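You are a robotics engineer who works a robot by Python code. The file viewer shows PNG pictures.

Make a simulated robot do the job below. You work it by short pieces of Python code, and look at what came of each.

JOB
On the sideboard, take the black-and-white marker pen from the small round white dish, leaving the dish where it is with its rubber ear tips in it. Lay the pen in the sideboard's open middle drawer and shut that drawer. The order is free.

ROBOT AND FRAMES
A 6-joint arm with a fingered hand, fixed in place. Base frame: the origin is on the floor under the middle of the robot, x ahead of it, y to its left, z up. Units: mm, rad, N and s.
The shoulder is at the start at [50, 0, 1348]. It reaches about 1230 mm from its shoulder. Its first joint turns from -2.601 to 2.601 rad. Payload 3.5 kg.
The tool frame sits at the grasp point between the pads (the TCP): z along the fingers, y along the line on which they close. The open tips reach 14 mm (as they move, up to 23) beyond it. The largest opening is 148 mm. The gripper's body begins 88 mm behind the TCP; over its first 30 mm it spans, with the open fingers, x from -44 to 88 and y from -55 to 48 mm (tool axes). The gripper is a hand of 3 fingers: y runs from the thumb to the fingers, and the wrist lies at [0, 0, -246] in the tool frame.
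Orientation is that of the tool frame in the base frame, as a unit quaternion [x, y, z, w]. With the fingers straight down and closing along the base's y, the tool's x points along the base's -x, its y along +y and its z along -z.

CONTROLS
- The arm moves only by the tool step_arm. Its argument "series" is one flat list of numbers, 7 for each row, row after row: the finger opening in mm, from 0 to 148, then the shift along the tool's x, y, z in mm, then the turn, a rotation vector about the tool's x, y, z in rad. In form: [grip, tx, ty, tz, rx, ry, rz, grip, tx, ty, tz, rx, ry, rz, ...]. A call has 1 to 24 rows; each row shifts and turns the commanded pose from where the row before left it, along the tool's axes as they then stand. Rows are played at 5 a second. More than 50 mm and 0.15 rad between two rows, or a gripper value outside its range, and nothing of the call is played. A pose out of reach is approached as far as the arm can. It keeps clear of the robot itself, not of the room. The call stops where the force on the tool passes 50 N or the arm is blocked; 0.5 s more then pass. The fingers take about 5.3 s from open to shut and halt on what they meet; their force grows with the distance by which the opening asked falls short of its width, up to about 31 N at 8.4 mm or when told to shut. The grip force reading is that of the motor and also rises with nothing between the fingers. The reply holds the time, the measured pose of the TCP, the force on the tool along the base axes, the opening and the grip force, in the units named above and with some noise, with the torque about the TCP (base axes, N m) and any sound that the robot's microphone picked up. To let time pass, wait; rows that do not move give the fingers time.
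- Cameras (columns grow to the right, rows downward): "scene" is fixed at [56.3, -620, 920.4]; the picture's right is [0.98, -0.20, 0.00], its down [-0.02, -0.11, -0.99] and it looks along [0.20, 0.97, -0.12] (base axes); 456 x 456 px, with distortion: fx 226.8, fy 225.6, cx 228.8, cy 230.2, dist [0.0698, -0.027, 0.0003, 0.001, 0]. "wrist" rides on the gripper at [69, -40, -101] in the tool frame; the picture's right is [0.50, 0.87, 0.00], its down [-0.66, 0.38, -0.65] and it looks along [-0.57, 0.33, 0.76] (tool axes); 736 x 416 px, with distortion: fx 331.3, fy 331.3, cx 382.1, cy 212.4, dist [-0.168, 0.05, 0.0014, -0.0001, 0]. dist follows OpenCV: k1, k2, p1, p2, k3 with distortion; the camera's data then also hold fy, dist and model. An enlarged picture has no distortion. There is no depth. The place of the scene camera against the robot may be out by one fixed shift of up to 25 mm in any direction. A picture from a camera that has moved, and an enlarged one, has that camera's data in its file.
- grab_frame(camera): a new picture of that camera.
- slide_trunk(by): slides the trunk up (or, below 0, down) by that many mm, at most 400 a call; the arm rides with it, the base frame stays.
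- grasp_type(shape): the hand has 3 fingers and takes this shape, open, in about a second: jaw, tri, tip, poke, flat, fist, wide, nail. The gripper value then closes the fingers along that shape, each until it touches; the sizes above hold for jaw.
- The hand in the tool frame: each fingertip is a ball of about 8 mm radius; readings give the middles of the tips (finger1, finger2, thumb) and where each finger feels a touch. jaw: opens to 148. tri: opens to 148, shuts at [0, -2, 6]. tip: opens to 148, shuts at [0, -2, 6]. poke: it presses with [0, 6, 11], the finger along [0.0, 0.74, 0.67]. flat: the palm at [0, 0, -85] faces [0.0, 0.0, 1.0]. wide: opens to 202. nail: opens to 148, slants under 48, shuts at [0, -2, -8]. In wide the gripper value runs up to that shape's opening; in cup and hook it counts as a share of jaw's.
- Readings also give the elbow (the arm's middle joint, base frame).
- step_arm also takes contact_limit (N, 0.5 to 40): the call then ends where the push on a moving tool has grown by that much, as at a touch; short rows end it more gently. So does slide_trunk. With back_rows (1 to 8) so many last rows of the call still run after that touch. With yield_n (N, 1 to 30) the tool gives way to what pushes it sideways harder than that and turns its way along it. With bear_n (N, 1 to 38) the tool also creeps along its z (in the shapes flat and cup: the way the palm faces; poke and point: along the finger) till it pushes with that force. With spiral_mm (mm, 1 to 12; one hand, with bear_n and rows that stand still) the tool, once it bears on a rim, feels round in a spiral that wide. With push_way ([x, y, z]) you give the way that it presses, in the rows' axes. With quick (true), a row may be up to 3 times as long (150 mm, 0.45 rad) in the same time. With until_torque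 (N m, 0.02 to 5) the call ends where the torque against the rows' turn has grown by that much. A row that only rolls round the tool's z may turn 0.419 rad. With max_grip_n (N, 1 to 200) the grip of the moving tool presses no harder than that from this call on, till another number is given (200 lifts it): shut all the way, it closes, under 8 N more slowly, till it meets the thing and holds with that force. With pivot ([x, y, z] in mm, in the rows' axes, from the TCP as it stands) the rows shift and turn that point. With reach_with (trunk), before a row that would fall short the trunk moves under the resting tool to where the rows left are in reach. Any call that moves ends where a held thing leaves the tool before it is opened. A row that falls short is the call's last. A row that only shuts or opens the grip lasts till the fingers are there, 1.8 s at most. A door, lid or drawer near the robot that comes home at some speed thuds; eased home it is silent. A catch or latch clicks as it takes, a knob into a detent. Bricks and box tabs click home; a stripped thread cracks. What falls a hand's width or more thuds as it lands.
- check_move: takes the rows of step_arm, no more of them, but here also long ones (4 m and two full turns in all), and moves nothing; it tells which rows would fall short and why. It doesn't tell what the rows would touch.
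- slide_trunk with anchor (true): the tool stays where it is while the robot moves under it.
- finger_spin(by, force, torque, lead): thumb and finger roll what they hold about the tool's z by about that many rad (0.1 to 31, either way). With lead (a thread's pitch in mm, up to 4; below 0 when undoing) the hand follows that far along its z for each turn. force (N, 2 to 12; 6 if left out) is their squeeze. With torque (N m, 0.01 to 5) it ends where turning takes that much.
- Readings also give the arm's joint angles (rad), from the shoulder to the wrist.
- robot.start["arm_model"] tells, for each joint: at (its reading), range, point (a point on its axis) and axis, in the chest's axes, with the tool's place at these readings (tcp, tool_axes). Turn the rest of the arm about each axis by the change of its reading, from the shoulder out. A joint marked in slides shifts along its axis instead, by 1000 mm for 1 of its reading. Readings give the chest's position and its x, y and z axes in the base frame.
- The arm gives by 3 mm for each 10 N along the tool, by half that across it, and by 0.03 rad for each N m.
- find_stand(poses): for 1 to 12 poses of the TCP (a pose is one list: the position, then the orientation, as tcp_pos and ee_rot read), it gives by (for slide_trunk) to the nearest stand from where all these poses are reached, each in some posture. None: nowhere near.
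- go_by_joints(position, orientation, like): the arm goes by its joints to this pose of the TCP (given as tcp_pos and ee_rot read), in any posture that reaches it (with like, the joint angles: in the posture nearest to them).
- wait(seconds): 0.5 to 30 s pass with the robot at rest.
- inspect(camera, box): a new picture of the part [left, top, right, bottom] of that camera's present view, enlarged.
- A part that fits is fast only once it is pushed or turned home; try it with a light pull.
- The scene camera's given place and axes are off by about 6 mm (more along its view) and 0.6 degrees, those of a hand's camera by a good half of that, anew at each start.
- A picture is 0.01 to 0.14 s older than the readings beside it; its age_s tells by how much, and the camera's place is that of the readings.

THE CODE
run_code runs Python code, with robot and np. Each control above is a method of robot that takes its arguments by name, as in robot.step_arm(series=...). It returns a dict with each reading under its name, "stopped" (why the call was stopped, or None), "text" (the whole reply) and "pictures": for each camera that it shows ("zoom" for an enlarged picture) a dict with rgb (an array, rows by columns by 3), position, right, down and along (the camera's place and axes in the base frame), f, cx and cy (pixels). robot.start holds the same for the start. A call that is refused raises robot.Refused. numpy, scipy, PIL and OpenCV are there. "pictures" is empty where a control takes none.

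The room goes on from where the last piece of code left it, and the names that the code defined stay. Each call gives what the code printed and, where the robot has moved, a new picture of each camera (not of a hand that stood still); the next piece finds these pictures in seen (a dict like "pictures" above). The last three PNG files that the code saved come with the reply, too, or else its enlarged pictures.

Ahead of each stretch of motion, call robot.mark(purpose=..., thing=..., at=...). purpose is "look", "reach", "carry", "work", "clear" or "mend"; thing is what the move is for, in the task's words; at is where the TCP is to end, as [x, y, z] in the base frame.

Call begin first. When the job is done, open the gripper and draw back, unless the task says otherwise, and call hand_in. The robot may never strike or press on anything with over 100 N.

Request:
begin()

```text
The code runs in /workdir/runs/start0.
time: 0.0
tcp_pos: [67.1, 707.9, 1102.0]
ee_rot: [-0.001, 1.0, 0.0, -0.001]
wrist_force: [-0.2, -1.1, -0.7]
torque: [0.03, 0.0, 0.02]
gripper_width: 147.9
gripper_force: 0.1
shape: jaw
fingertips: [[71.1, 41.4, 6.3], [-70.8, 40.9, 6.3], [0.2, -82.1, 6.2]]
joint angles: [-1.546, 0.0, 0.126, 0.143, 0.0, -1.571, -0.024]
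elbow: [66.1, 606.5, 1346.7]
trunk travel left (down, up): [-863.0, 107.0]
chest position: [0.3, -0.1, 1348.5]
chest axes: [[1.0, 0.0, 0.0001], [0.0, 1.0, -0.0002], [-0.0001, 0.0002, 1.0]]
at 0 s; pictures: scene, wrist
```

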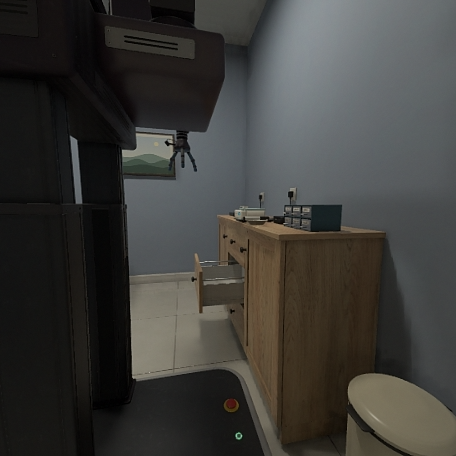

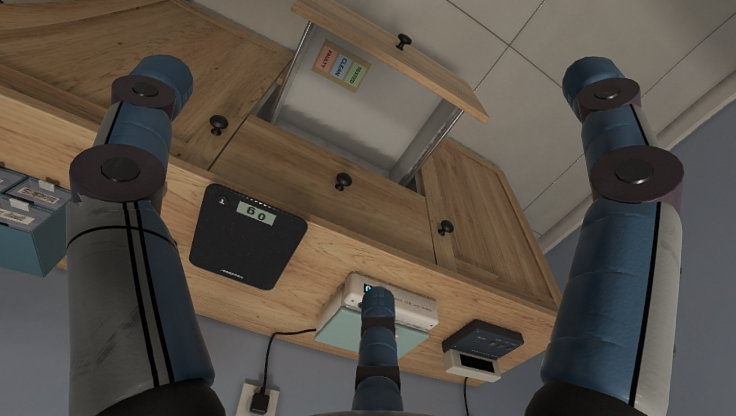

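```python
import json
from PIL import Image
s=robot.start
for k,v in s.items():
    if k not in('pictures','text'): print(k,v)
for c,p in s['pictures'].items():
    print(c,{k:v for k,v in p.items() if k!='rgb'})
z=robot.inspect(camera='scene',box=[205,170,355,260])
print(z['text'])
print({k:v for k,v in z['pictures']['zoom'].items() if k!='rgb'}, z['pictures']['zoom']['rgb'].shape)
Image.fromarray(z['pictures']['zoom']['rgb']).save('a.png')
z2=robot.inspect(camera='scene',box=[175,205,300,330])
Image.fromarray(z2['pictures']['zoom']['rgb']).save('b.png')
```

```text
stopped None
time 0.0
tcp_pos [67.1, 707.9, 1102.0]
ee_rot [-0.001, 1.0, 0.0, -0.001]
wrist_force [-0.2, -1.1, -0.7]
torque [0.03, 0.0, 0.02]
gripper_width 147.9
gripper_force 0.1
shape jaw
fingertips [[71.1, 41.4, 6.3], [-70.8, 40.9, 6.3], [0.2, -82.1, 6.2]]
joint angles [-1.546, 0.0, 0.126, 0.143, 0.0, -1.571, -0.024]
elbow [66.1, 606.5, 1346.7]
trunk travel left (down, up) [-863.0, 107.0]
chest position [0.3, -0.1, 1348.5]
chest axes [[1.0, 0.0, 0.0001], [0.0, 1.0, -0.0002], [-0.0001, 0.0002, 1.0]]
arm_model {'at': [-1.54601, 0.0, 0.12584, 0.14242, 0.0, -1.5708, -0.02478], 'range': [[-2.56563, 2.56563], [0.0, 0.0], [0.0, 0.27925], [0.0, 0.27925], [-2.86234, 2.86234], [-2.00713, 2.00713], [-3.00197, 3.00197]], 'point': [[50.1, -0.2, -109.9], [50.1, -0.2, 0.1], [61.1, 445.4, 0.1], [65.2, 607.8, 0.2], [65.2, 607.8, 0.2], [67.6, 707.8, 0.2], [67.6, 707.8, -64.8]], 'axis': [[-0.0001, 0.0002, -1.0], [0.0, 0.0, 0.0], [0.0248, 0.9997, 0.0002], [0.0248, 0.9997, 0.0002], [0.0248, 0.9997, 0.0002], [0.9997, -0.0248, -0.0001], [0.0, 0.0002, -1.0]], 'slides': [False, False, True, True, False, False, False], 'tcp': [67.6, 707.8, -245.5], 'tool_axes': [[-1.0, 0.0, 0.0], [0.0, 1.0, 0.0002], [0.0, 0.0002, -1.0]]}
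scene {'position': array([  56.3, -620. ,  920.4]), 'right': array([ 0.9789, -0.2044,  0.    ]), 'down': array([-0.0237, -0.1134, -0.9933]), 'along': array([ 0.203 ,  0.9723, -0.1159]), 'f': 226.8, 'cx': 228.8, 'cy': 230.2, 'fy': 225.6, 'dist': array([ 0.0698, -0.027 ,  0.0003,  0.001 ,  0.    ]), 'model': 'radial', 'age_s': 0.051}
wrist {'position': array([-5.0000e-01,  6.6790e+02,  1.2031e+03]), 'right': array([-0.5006,  0.8657,  0.0013]), 'down': array([0.6558, 0.3782, 0.6533]), 'along': array([ 0.565 ,  0.3279, -0.7571]), 'f': 331.3, 'cx': 382.1, 'cy': 212.4, 'fy': 331.3, 'dist': array([-1.68e-01,  5.00e-02,  1.40e-03, -1.00e-04,  0.00e+00]), 'model': 'radial', 'age_s': 0.046}
3.09 times; it has an f, cx and cy of its own
{'position': array([  56.3, -620. ,  920.4]), 'right': array([ 0.9789, -0.2044,  0.    ]), 'down': array([-0.0237, -0.1134, -0.9933]), 'along': array([ 0.203 ,  0.9723, -0.1159]), 'f': 701.1, 'cx': 73.5, 'cy': 274.6, 'age_s': 0.051} (456, 456, 3)
at 0 s; pictures: a.png, b.png
```

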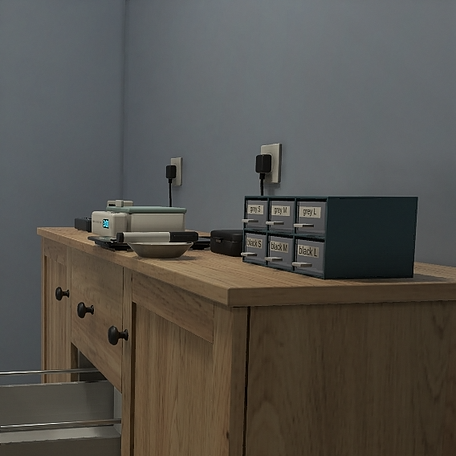

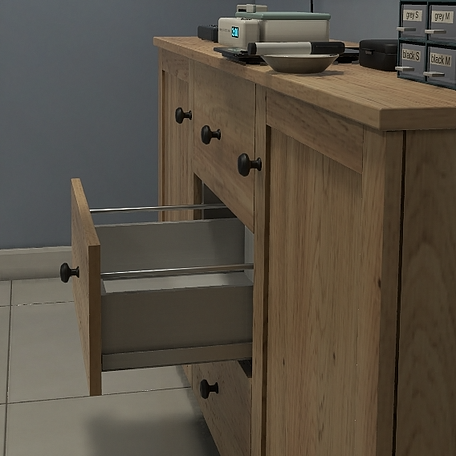

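```python
import cv2
from scipy.spatial.transform import Rotation as R
def ray(p,u,v):
    fx=p['f']; fy=p.get('fy',fx)
    if 'dist' in p:
        K=np.array([[fx,0,p['cx']],[0,fy,p['cy']],[0,0,1.]])
        xy=cv2.undistortPointsIter(np.array([[[u,v]]],float),K,np.array(p['dist']),None,None,(cv2.TERM_CRITERIA_COUNT|cv2.TERM_CRITERIA_EPS,100,1e-9))[0,0]
    else: xy=((u-p['cx'])/fx,(v-p['cy'])/fy)
    d=xy[0]*np.array(p['right'])+xy[1]*np.array(p['down'])+np.array(p['along'])
    return np.array(p['position'],float),d/np.linalg.norm(d)
def proj(p,X):
    d=np.array(X,float)-p['position']
    c=np.array([d@p['right'],d@p['down'],d@p['along']])
    fx=p['f']; fy=p.get('fy',fx)
    K=np.array([[fx,0,p['cx']],[0,fy,p['cy']],[0,0,1.]])
    return cv2.projectPoints(c[None],np.zeros(3),np.zeros(3),K,np.array(p.get('dist',np.zeros(5))))[0][0,0]
def tri(*rays):
    A=np.zeros((3,3));b=np.zeros(3)
    for o,d in rays:
        M=np.eye(3)-np.outer(d,d);A+=M;b+=M@o
    X=np.linalg.solve(A,b)
    return X,[round(float(np.linalg.norm(np.cross(X-o,d))),1) for o,d in rays]
def onplane(r,ax,val):
    o,d=r; return o+d*(val-o[ax])/d[ax]
def zoom(cam,box,name,scale=2):
    z=robot.inspect(camera=cam,box=box)['pictures']['zoom']
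    im=Image.fromarray(z['rgb']); im=im.resize((im.width*scale,im.height*scale),Image.LANCZOS); im.save(name)
    z=dict(z); z['f']*=scale; z['cx']=(z['cx']+.5)*scale-.5; z['cy']=(z['cy']+.5)*scale-.5; z['rgb']=np.array(im)
    return z
np.set_printoptions(precision=1,suppress=True)
zs1=zoom('scene',[215,190,291,266],'a.png')
zs2=zoom('scene',[180,228,270,318],'b.png')
zw1=zoom('wrist',[150,0,550,260],'c.png')
```

```text
at 0 s; pictures: a.png, b.png, c.png
```

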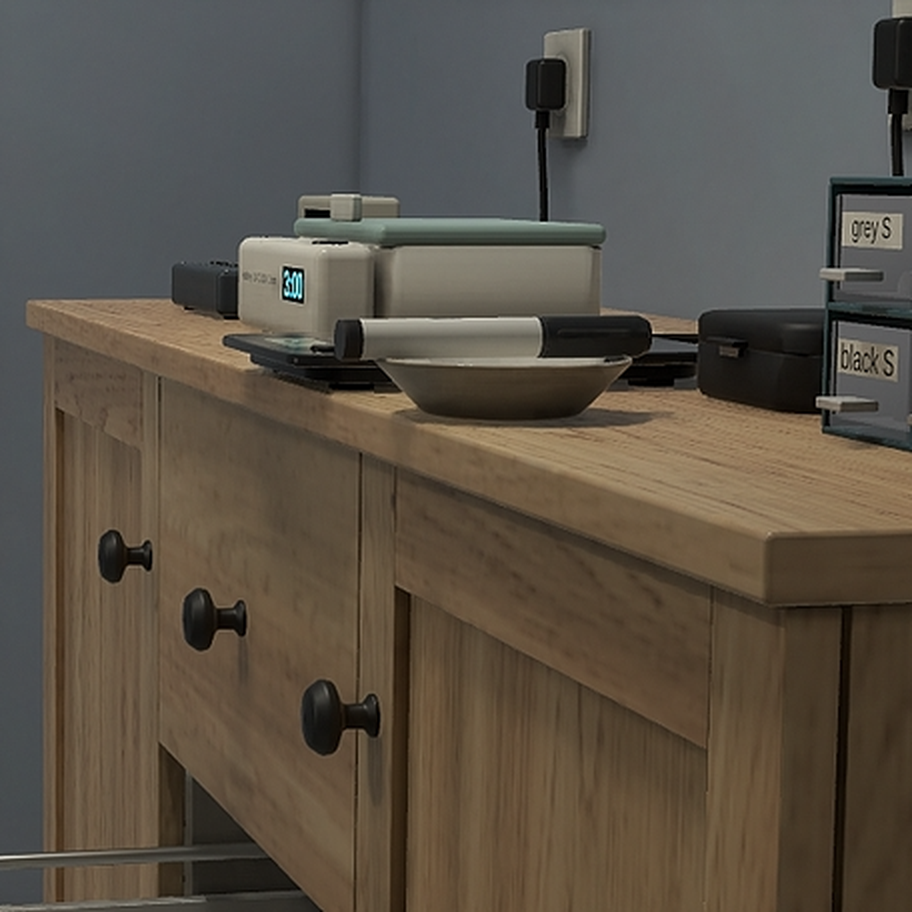

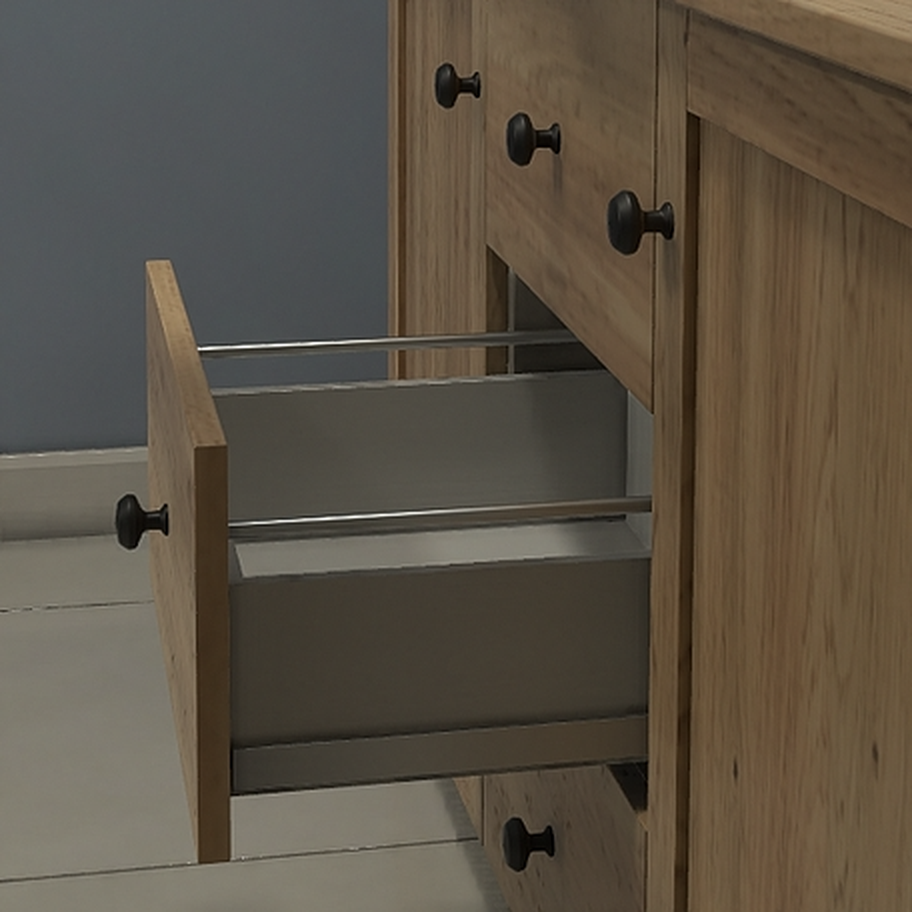

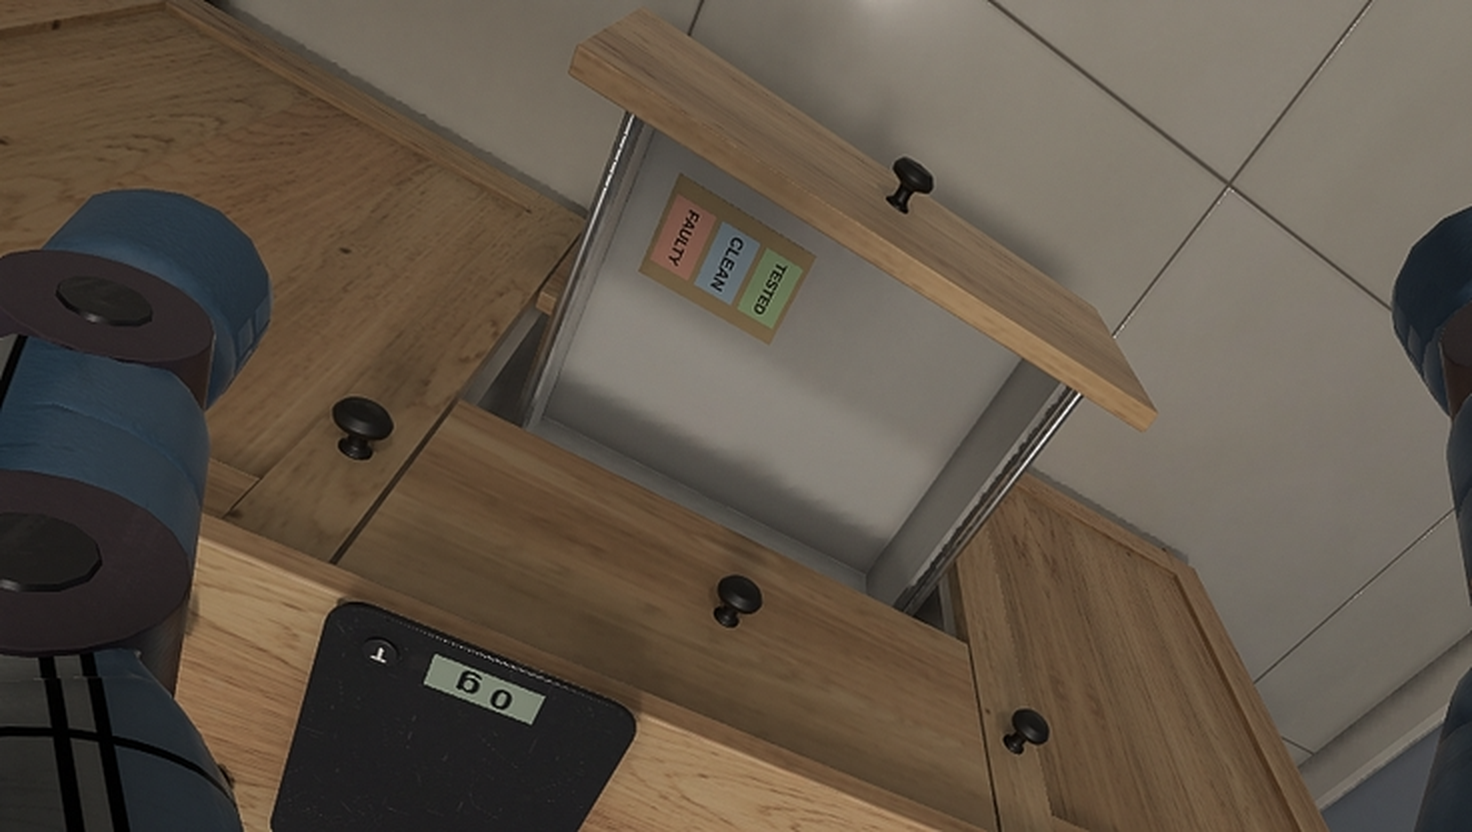

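```python
pairs={'knobL(far)':((446,86),(1029,727)),'knobTop':((520,139),(739,595)),'knobR(near)':((625,222),(362,418)),'knobMid':((129,521),(913,175)),
'knobMidbase':((165,519),(898,204)),
'front near top outer':((196,447),(576,46)),'front near top inner':((227,446),(569,73)),'front far top outer':((146,261),(1158,412)),'front far top inner':((170,260),(1144,431)),
'front near bottom outer':((198,863),(643,8)),'topdrawer near bottom':((653,413),(459,400)),'topdrawer far bottom':((486,243),(968,644)),
}
for k,(a,b) in pairs.items():
    print(k,*tri(ray(zs2,*a),ray(zw1,*b)))
w0=s['pictures']['wrist']; s0=s['pictures']['scene']
print('far top corner',tri(ray(zs1,27,301),ray(w0,556,316)))
zw2=zoom('wrist',[0,100,320,300],'a.png')
zw3=zoom('wrist',[300,200,620,400],'b.png')
```

```text
knobL(far) [ 362.8 1041.3  674.6] [4.0, 4.0]
knobTop [362.9 789.6 675.7] [4.8, 4.8]
knobR(near) [362.7 535.5 672.4] [5.9, 5.9]
knobMid [115.4 790.6 444.8] [2.3, 2.3]
knobMidbase [137.5 791.5 444.2] [2.5, 2.5]
front near top outer [140.5 568.4 557.2] [3.1, 3.1]
front near top inner [156.1 569.1 556.3] [3.9, 3.9]
front far top outer [ 139.6 1009.7  561.1] [3.1, 3.1]
front far top inner [ 156.3 1011.2  560.6] [3.4, 3.4]
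front near bottom outer [139.6 569.4 326.8] [1.7, 1.7]
topdrawer near bottom [388.1 566.  559.6] [5.1, 5.1]
topdrawer far bottom [ 386.8 1013.5  561.1] [4.4, 4.4]
far top corner (array([ 357.2, 1331.9,  822.3]), [1.7, 1.7])
at 0 s; pictures: a.png, b.png
```

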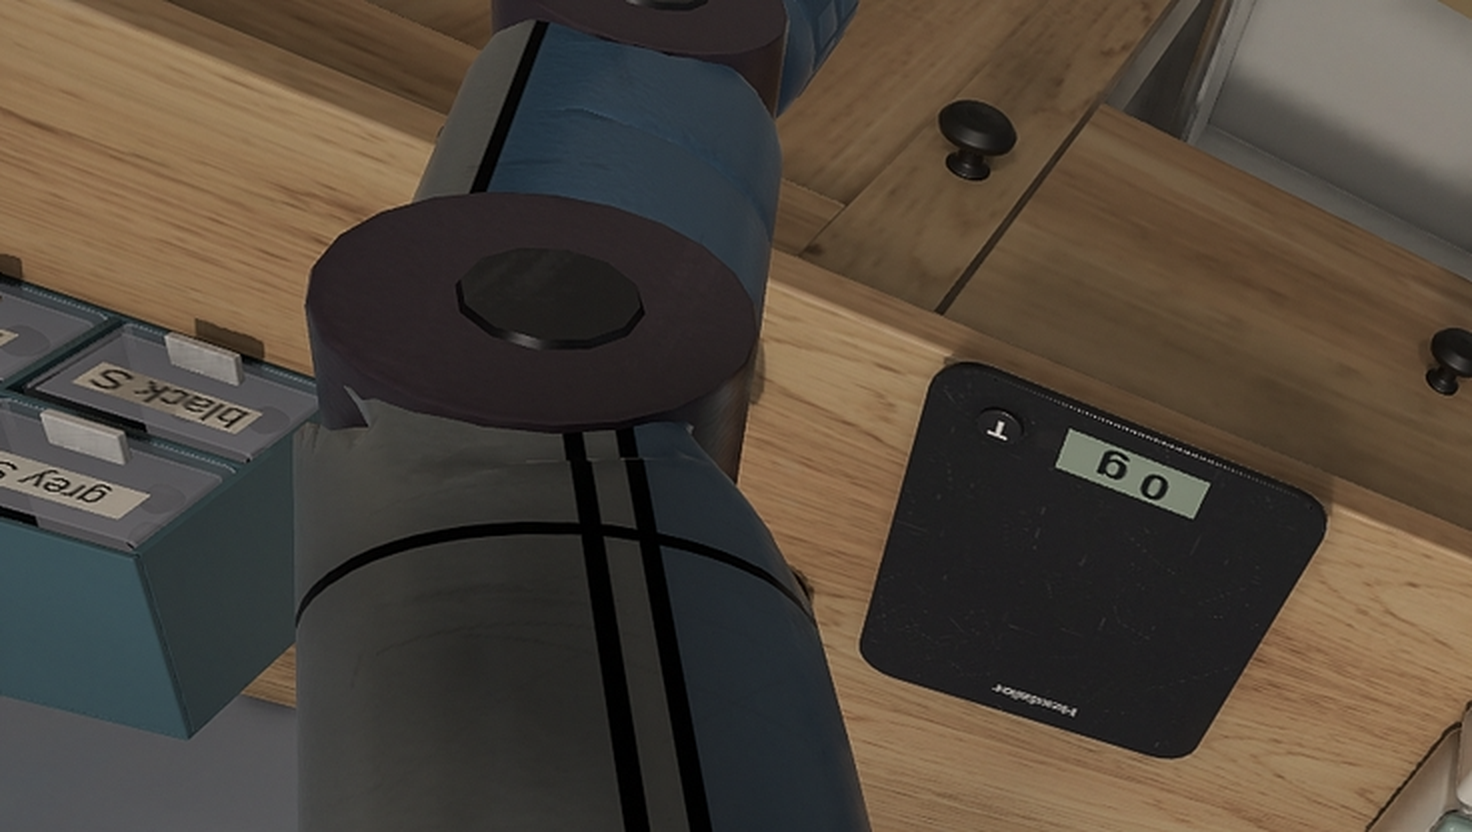

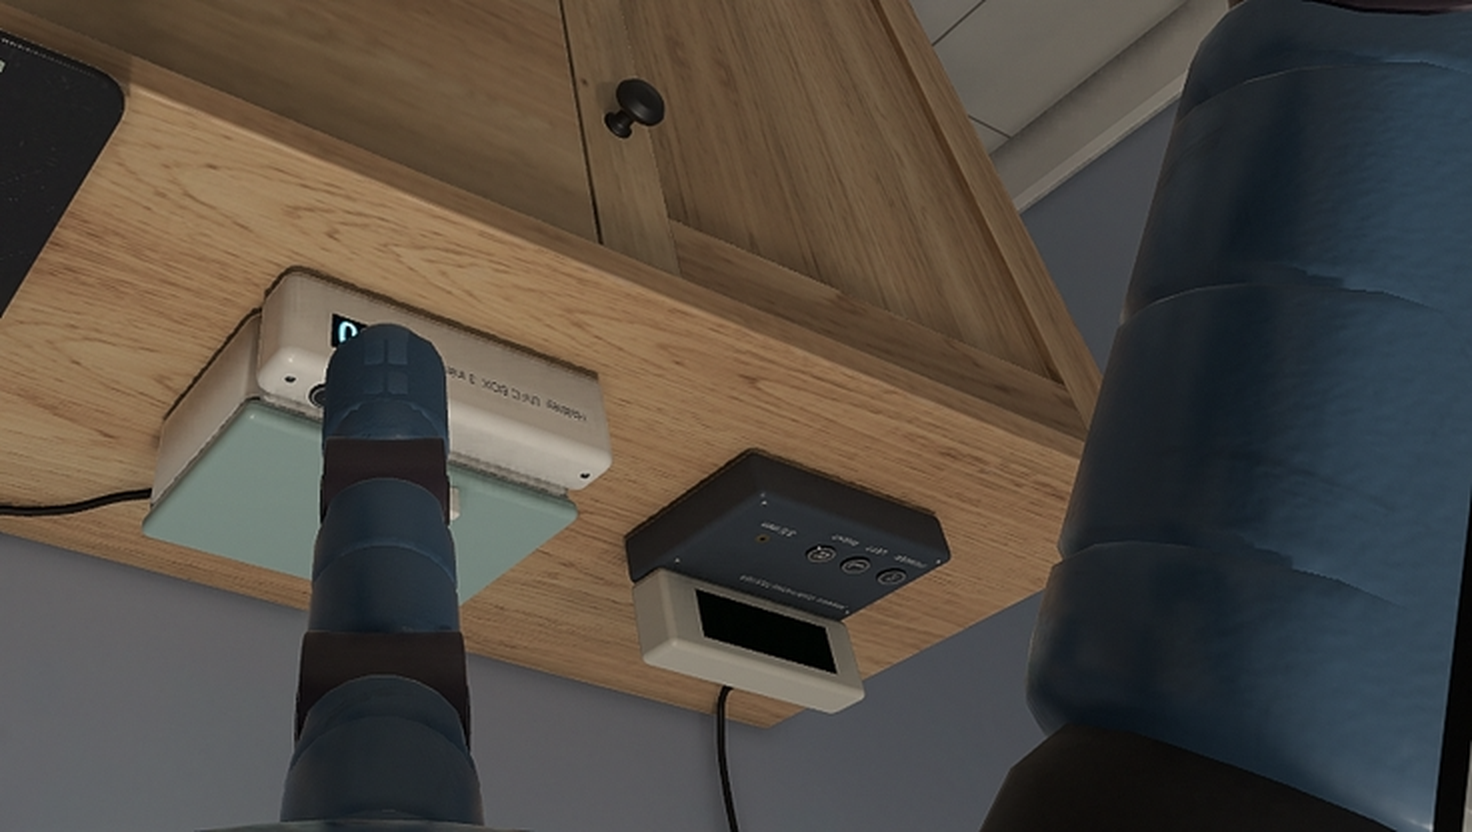

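```python
# scale corners, box corner
print('scale far front',tri(ray(zs1,224,337),ray(zw2,1318,503)))
print('organizer top front far',tri(ray(zs1,829,179),ray(zw2,135,555)))
print('organizer bottom front far',tri(ray(zs1,822,432),ray(zw2,325,375)))
print('uv box near top front',tri(ray(zs1,335,246),ray(zw3,283,357)))
print('uv box far top front',tri(ray(zs1,240,240),ray(zw3,609,458)))
print('tester near top front',tri(ray(zs1,218,266),ray(zw3,764,494)))
print('top far corner',tri(ray(zs1,27,301),ray(zw3,1135,487)))
for x in (360,368,375): print('top near corner',onplane(ray(zs1,768,533),0,x), onplane(ray(zs1,27,301),0,x))
for z in (805,810,815,820): print(z,'dish bottom front',onplane(ray(zs1,500,420),2,z),'l',onplane(ray(zs1,420,411),2,z),'r',onplane(ray(zs1,582,411),2,z))
for y in (400,430,460,490): print(y,'pen ends',onplane(ray(zs1,335,339),1,y),onplane(ray(zs1,650,336),1,y),'rim',onplane(ray(zs1,374,361),1,y),onplane(ray(zs1,633,358),1,y),'pen top',onplane(ray(zs1,500,317),1,y),onplane(ray(zs1,500,358),1,y))
print(robot.check_move(series=[148,0,0,100,0,0,0])['text'])
print(robot.check_move(series=[148,0,0,30,0,0,0])['text'])
print(robot.check_move(series=[148,-370,-270,0,0,0,0])['text'])
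print(robot.check_move(series=[148,-370,-270,150,0,0,0])['text'])
print(robot.find_stand(poses=[[440,440,850,0,1,0,0]])['text'])
print(robot.find_stand(poses=[[440,440,850,0,1,0,0],[440,440,900,0,1,0,0]])['text'])
print(robot.find_stand(poses=[[260,820,380,0,1,0,0]])['text'])
```

```text
scale far front (array([363. , 736.1, 828.7]), [7.1, 7.1])
organizer top front far (array([520.7, 366.3, 908.8]), [7.6, 7.6])
organizer bottom front far (array([516.3, 358.4, 811.7]), [7.3, 7.3])
uv box near top front (array([454.9, 862.5, 868.5]), [9.8, 9.8])
uv box far top front (array([ 445. , 1047.5,  869.1]), [7.4, 7.4])
tester near top front (array([ 458.6, 1170.2,  848.5]), [7.4, 7.4])
top far corner (array([ 367.3, 1395.6,  819.3]), [1.5, 1.5])
top near corner [360.   50.7 823.1] [ 360.  1340.6  822.9]
top near corner [368.   68.4 820.5] [ 368.  1392.2  820.3]
top near corner [375.   83.8 818.3] [ 375.  1437.4  818. ]
805 dish bottom front [457.8 560.5 805. ] l [435.5 612.2 805. ] r [510.8 596.5 805. ]
810 dish bottom front [440.4 509.3 810. ] l [419.1 558.8 810. ] r [491.2 543.8 810. ]
815 dish bottom front [423.  458.2 815. ] l [402.7 505.4 815. ] r [471.5 491.1 815. ]
820 dish bottom front [405.6 407.1 820. ] l [386.2 452.  820. ] r [451.8 438.3 820. ]
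400 pen ends [335.4 400.  853.7] [465.5 400.  853.2] rim [351.3 400.  844.8] [458.5 400.  844.5] pen top [402.6 400.  861.5] [402.9 400.  845.3]
430 pen ends [343.6 430.  851.7] [477.6 430.  851.2] rim [359.9 430.  842.6] [470.3 430.  842.2] pen top [412.8 430.  859.7] [413.1 430.  843.1]
460 pen ends [351.8 460.  849.7] [489.6 460.  849.2] rim [368.6 460.  840.4] [482.2 460.  840. ] pen top [423. 460. 858.] [423.3 460.  840.9]
490 pen ends [360.  490.  847.8] [501.6 490.  847.2] rim [377.3 490.  838.2] [494.  490.  837.8] pen top [433.2 490.  856.3] [433.5 490.  838.6]
would fall short: row 1 (row 1: the arm can't take that pose from this posture; short by 100.0 mm and 0.0 rad; the last pose is in reach with the trunk moved by -100.0 mm; with reach_with the robot looks for a place from which the rows are in reach)
fingertips at the last pose, as now bent (base frame): [[-3.0, 749.0, 996.0], [139.0, 749.0, 996.0], [68.0, 626.0, 996.0]]
would fall short: row 1 (row 1: the arm can't take that pose from this posture; short by 30.0 mm and 0.0 rad; no clear posture reaches the last pose from here; with reach_with the robot looks for a place from which the rows are in reach)
fingertips at the last pose, as now bent (base frame): [[-3.0, 749.0, 1066.0], [139.0, 749.0, 1066.0], [68.0, 626.0, 1066.0]]
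every row is in reach
fingertips at the last pose, as now bent (base frame): [[367.0, 479.0, 1096.0], [509.0, 479.0, 1096.0], [438.0, 356.0, 1096.0]]
would fall short: row 1 (row 1: the arm can't take that pose from this posture; short by 478.0 mm and 0.0 rad; the last pose is in reach with the trunk moved by -150.0 mm; with reach_with the robot looks for a place from which the rows are in reach)
fingertips at the last pose, as now bent (base frame): [[367.0, 479.0, 946.0], [509.0, 479.0, 946.0], [438.0, 356.0, 946.0]]
by: None
by: None
by: None
at 0 s; pictures: scene, wrist
```

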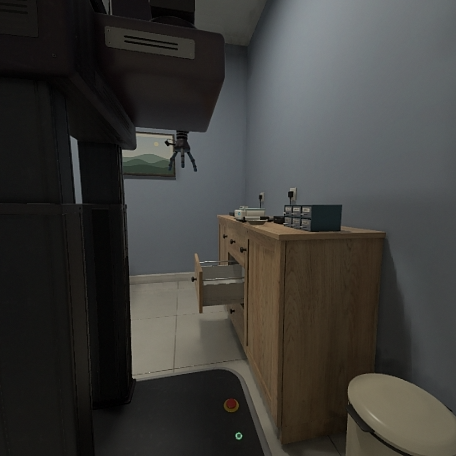

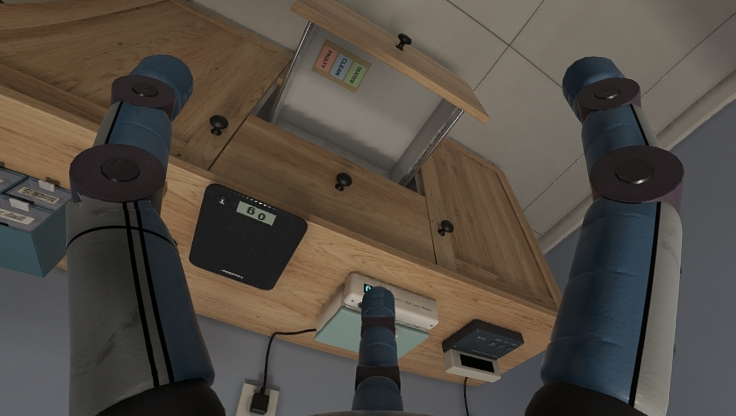

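```python
for dz,n in ((2,5),(5,10),(10,10),(20,5)):
    print(dz,n,robot.check_move(series=[148,0,0,dz,0,0,0]*n)['text'])
print(robot.check_move(series=[148,-20,-15,8,0,0,0]*18)['text'])
for z in (852,902,1102,1002): print(z,robot.find_stand(poses=[[440,440,z,0,1,0,0]])['text'])
zs3=zoom('scene',[70,0,270,200],'a.png')
zs4=zoom('scene',[160,120,220,180],'b.png')
zs5=zoom('scene',[236,202,276,242],'c.png')
```

```text
2 5 would fall short: row 2, 4 (row 2: the arm can't take that pose from this posture; short by 4.0 mm and 0.0 rad; no clear posture reaches the last pose from here; with reach_with the robot looks for a place from which the rows are in reach)
fingertips at the last pose, as now bent (base frame): [[-3.0, 749.0, 1086.0], [139.0, 749.0, 1086.0], [68.0, 626.0, 1086.0]]
5 10 would fall short: row 1, 2, 3, 4, 5, 6, 7, 8, 9, 10 (row 1: the arm can't take that pose from this posture; short by 5.0 mm and 0.0 rad; the last pose is in reach with the trunk moved by -50.0 mm; with reach_with the robot looks for a place from which the rows are in reach)
fingertips at the last pose, as now bent (base frame): [[-3.0, 749.0, 1046.0], [139.0, 749.0, 1046.0], [68.0, 626.0, 1046.0]]
10 10 would fall short: row 1, 2, 3, 4, 5, 6, 7, 8, 9, 10 (row 1: the arm can't take that pose from this posture; short by 10.0 mm and 0.0 rad; the last pose is in reach with the trunk moved by -100.0 mm; with reach_with the robot looks for a place from which the rows are in reach)
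fingertips at the last pose, as now bent (base frame): [[-3.0, 749.0, 996.0], [139.0, 749.0, 996.0], [68.0, 626.0, 996.0]]
20 5 would fall short: row 1, 2, 3, 4, 5 (row 1: the arm can't take that pose from this posture; short by 20.0 mm and 0.0 rad; the last pose is in reach with the trunk moved by -100.0 mm; with reach_with the robot looks for a place from which the rows are in reach)
fingertips at the last pose, as now bent (base frame): [[-3.0, 749.0, 996.0], [139.0, 749.0, 996.0], [68.0, 626.0, 996.0]]
would fall short: row 1, 2, 3, 4, 5, 6, 7, 8, 9, 10, 11, 12, 13, 14, 15, 16, 17, 18 (row 1: the arm can't take that pose from this posture; short by 22.0 mm and 0.0 rad; no clear posture reaches the last pose from here; with reach_with the robot looks for a place from which the rows are in reach)
fingertips at the last pose, as now bent (base frame): [[357.0, 479.0, 952.0], [499.0, 479.0, 952.0], [428.0, 356.0, 952.0]]
852 by: None
902 by: -200.0
1102 by: 0.0
1002 by: -100.0
at 0 s; pictures: scene, wrist, a.png, b.png, c.png
```

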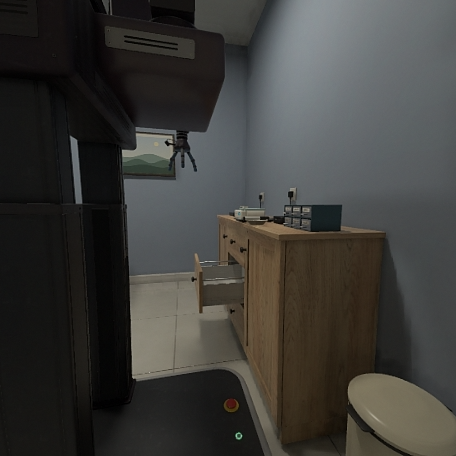

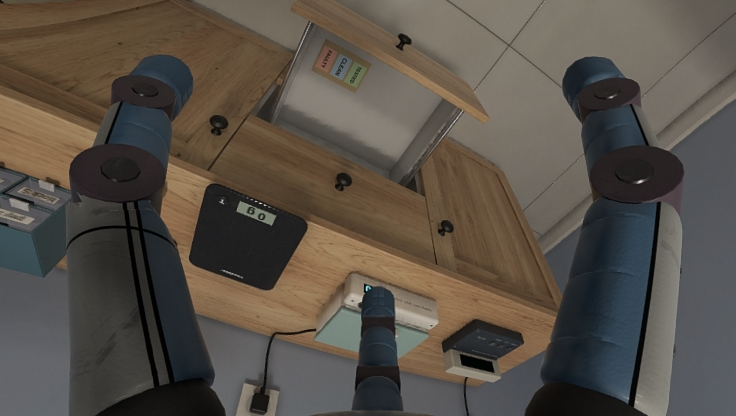

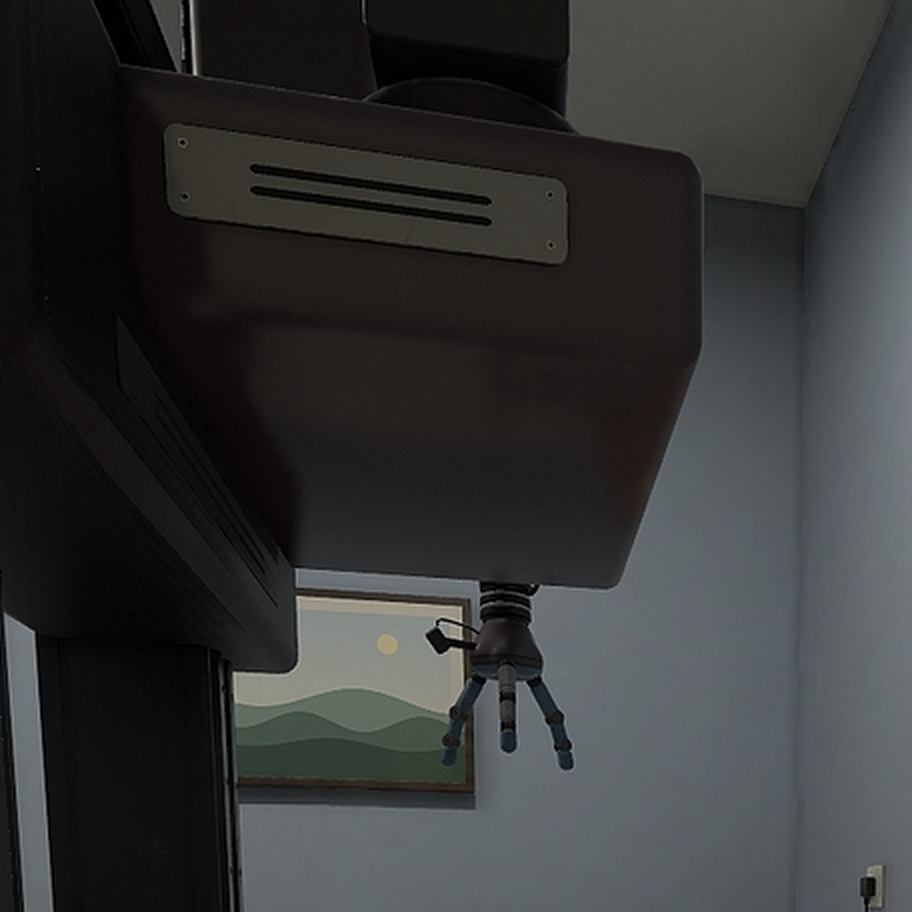

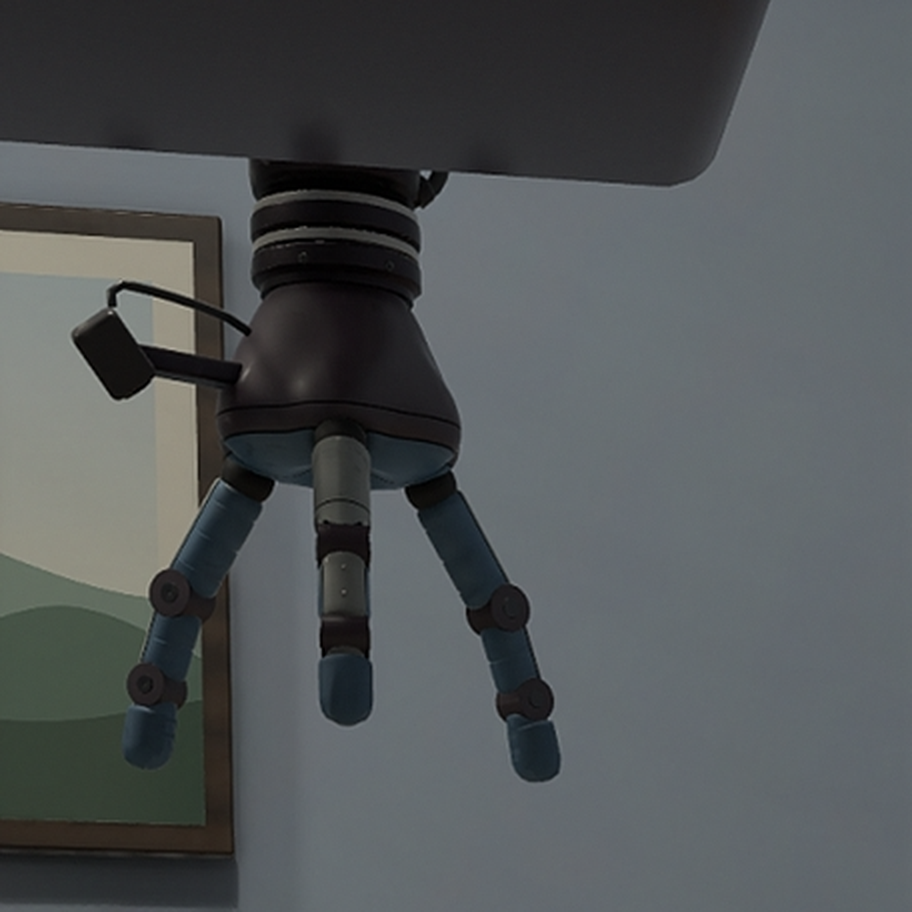

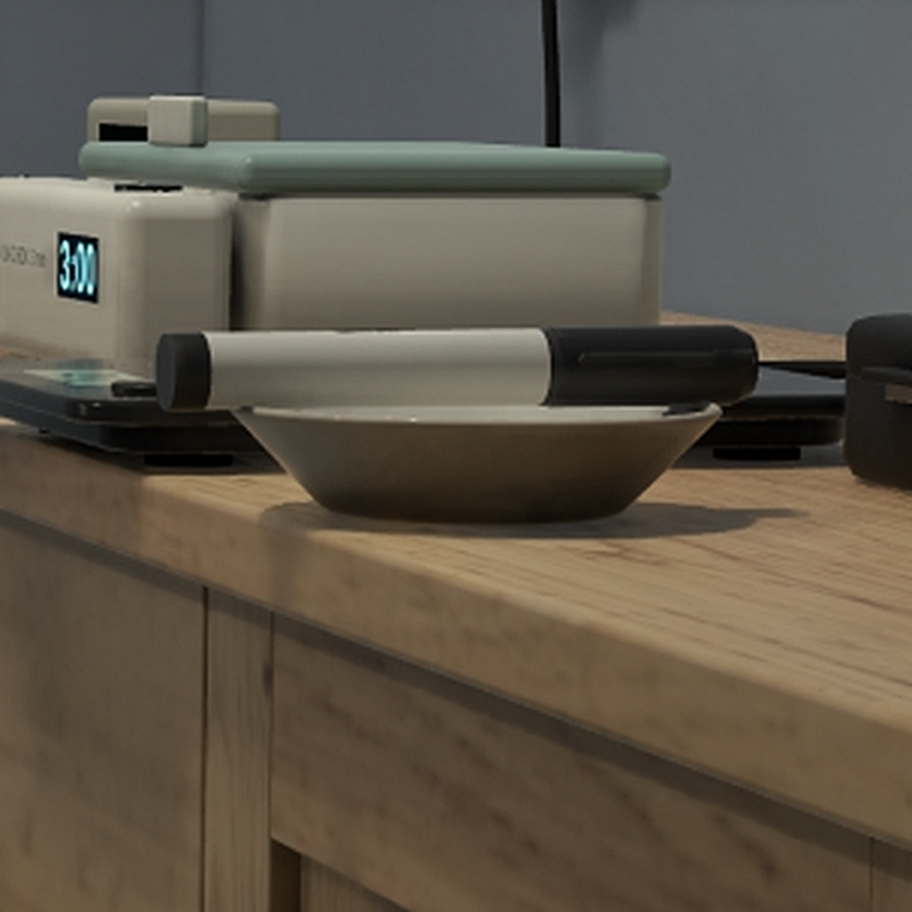

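```python
def show(r):
    print({k:r[k] for k in ('stopped','time','tcp_pos','ee_rot','wrist_force','gripper_width','gripper_force','fingertips','joint angles','chest position') if k in r})
def Rdown(yaw): return R.from_euler('z',yaw)*R.from_quat([0,1,0,0])
def ease(n):
    t=np.linspace(0,1,n+1); return (1-np.cos(np.pi*t))/2
def rows_from(poses,grips):
    out=[]
    for (p0,R0),(p1,R1),g in zip(poses[:-1],poses[1:],grips):
        out+=[float(g)]+[float(x) for x in R0.inv().apply(np.array(p1)-np.array(p0))]+[float(x) for x in (R0.inv()*R1).as_rotvec()]
    return out
def flat_rows(p0,yaw0,p1,yaw1,n,g):
    p0=np.array([p0[0],p0[1],0.]);p1=np.array([p1[0],p1[1],0.])
    poses=[(p0+(p1-p0)*e,Rdown(yaw0+(yaw1-yaw0)*e)) for e in ease(n)]
    return rows_from(poses,[g]*n)
for X,uv in (([-4,749,1096],(148,745)),([138,749,1096],(536,757)),([67,626,1096],(346,699))): print(proj(zs4,X),uv)
robot.mark(purpose='reach',thing='marker pen',at=[425,468,856])
r=robot.slide_trunk(by=-135); show(r)
wA=robot.grab_frame(camera='wrist')['pictures']['wrist']
zwA=zoom('wrist',[130,0,570,300],'a.png')
rows=flat_rows(r['tcp_pos'],0,[385,494],0,16,80)
c=robot.check_move(series=rows); print(c['text'])
if 'every row' in c['text']:
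    r=robot.step_arm(series=rows); show(r)
```

```text
[138.8 798.6] (148, 745)
[522.8 808.9] (536, 757)
[334.7 756.9] (346, 699)
{'stopped': None, 'time': 2.0, 'tcp_pos': [67.9, 707.5, 967.8], 'ee_rot': [-0.001, 1.0, 0.0, -0.001], 'wrist_force': [0.6, 0.9, 0.0], 'gripper_width': 147.9, 'gripper_force': 0.1, 'fingertips': [[71.1, 41.4, 6.3], [-70.8, 40.9, 6.3], [0.2, -82.1, 6.2]], 'joint angles': [-1.546, 0.0, 0.126, 0.143, 0.0, -1.571, -0.024], 'chest position': [-0.2, -0.0, 1212.3]}
every row is in reach
fingertips at the last pose, as now bent (base frame): [[313.0, 535.0, 961.0], [455.0, 535.0, 961.0], [384.0, 412.0, 961.0]]
{'stopped': None, 'time': 5.5, 'tcp_pos': [383.4, 494.8, 967.9], 'ee_rot': [-0.001, 1.0, 0.0, -0.001], 'wrist_force': [-0.7, 0.0, -0.4], 'gripper_width': 79.9, 'gripper_force': 0.0, 'fingertips': [[40.8, 24.5, 5.4], [-40.5, 24.3, 6.0], [0.4, -48.0, 6.1]], 'joint angles': [-0.977, 0.0, 0.072, 0.086, 0.002, -1.571, -0.593], 'chest position': [-0.2, -0.1, 1212.7]}
at 5 s; pictures: scene, wrist, a.png
```

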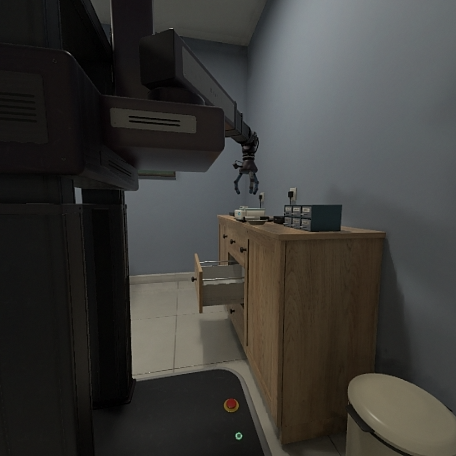

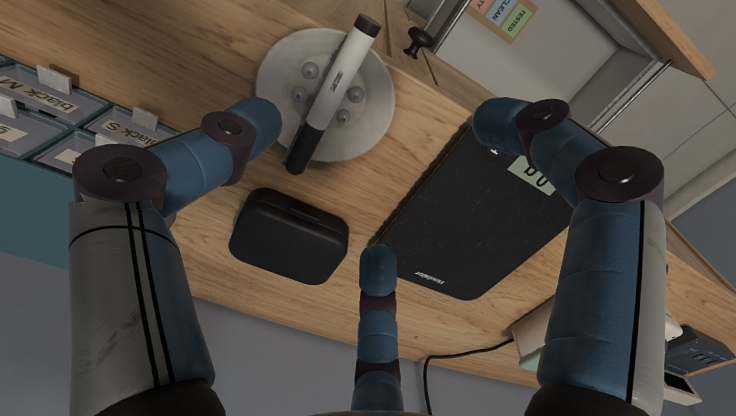

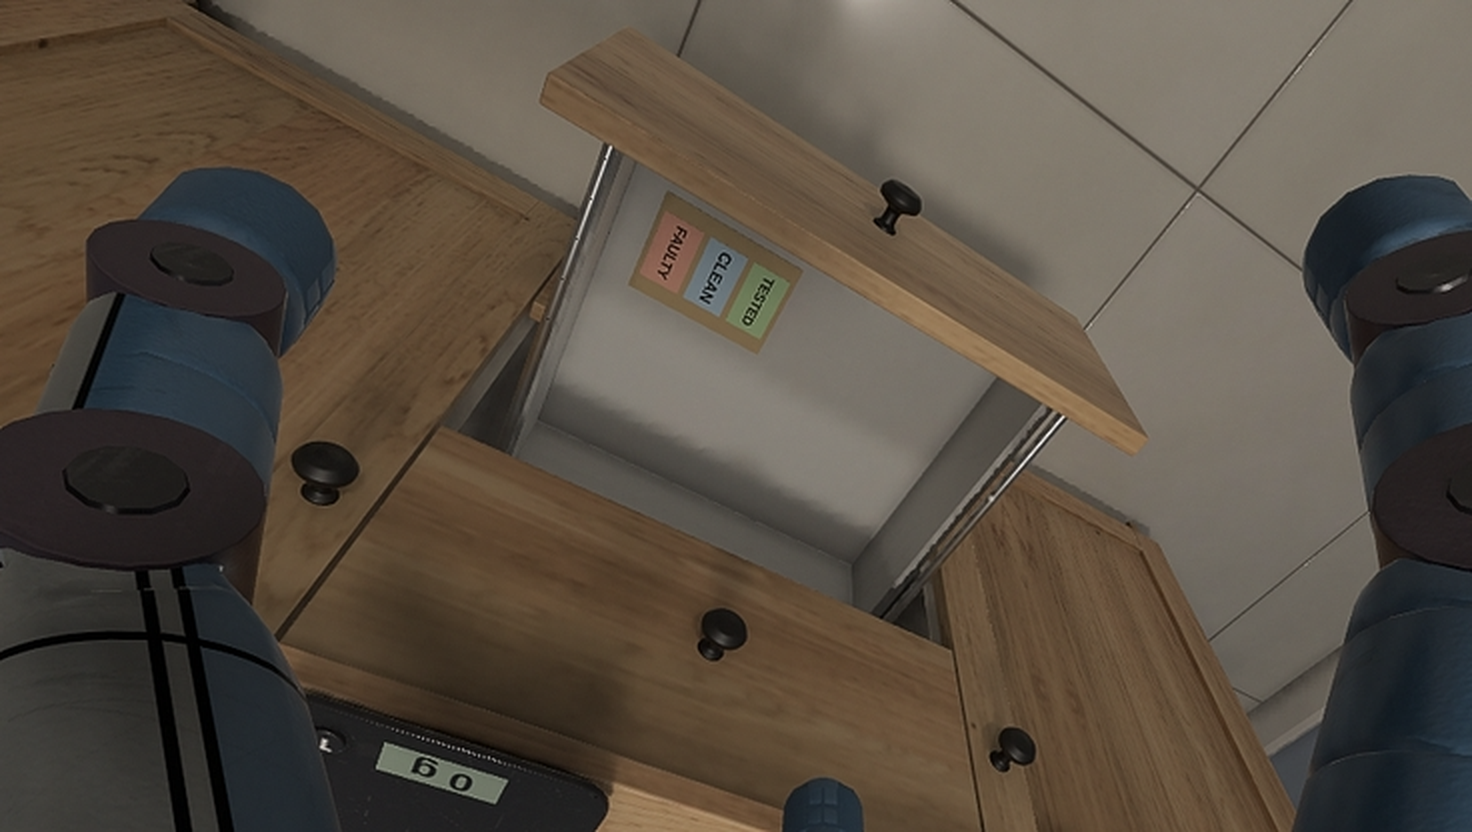

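```python
rB=r; wB=seen['wrist']
zwB=zoom('wrist',[215,0,435,190],'a.png')
zwB2=zoom('wrist',[380,0,736,200],'b.png')
zsB=zoom('scene',[212,155,288,231],'c.png')
```

```text
at 5 s; pictures: a.png, b.png, c.png
```

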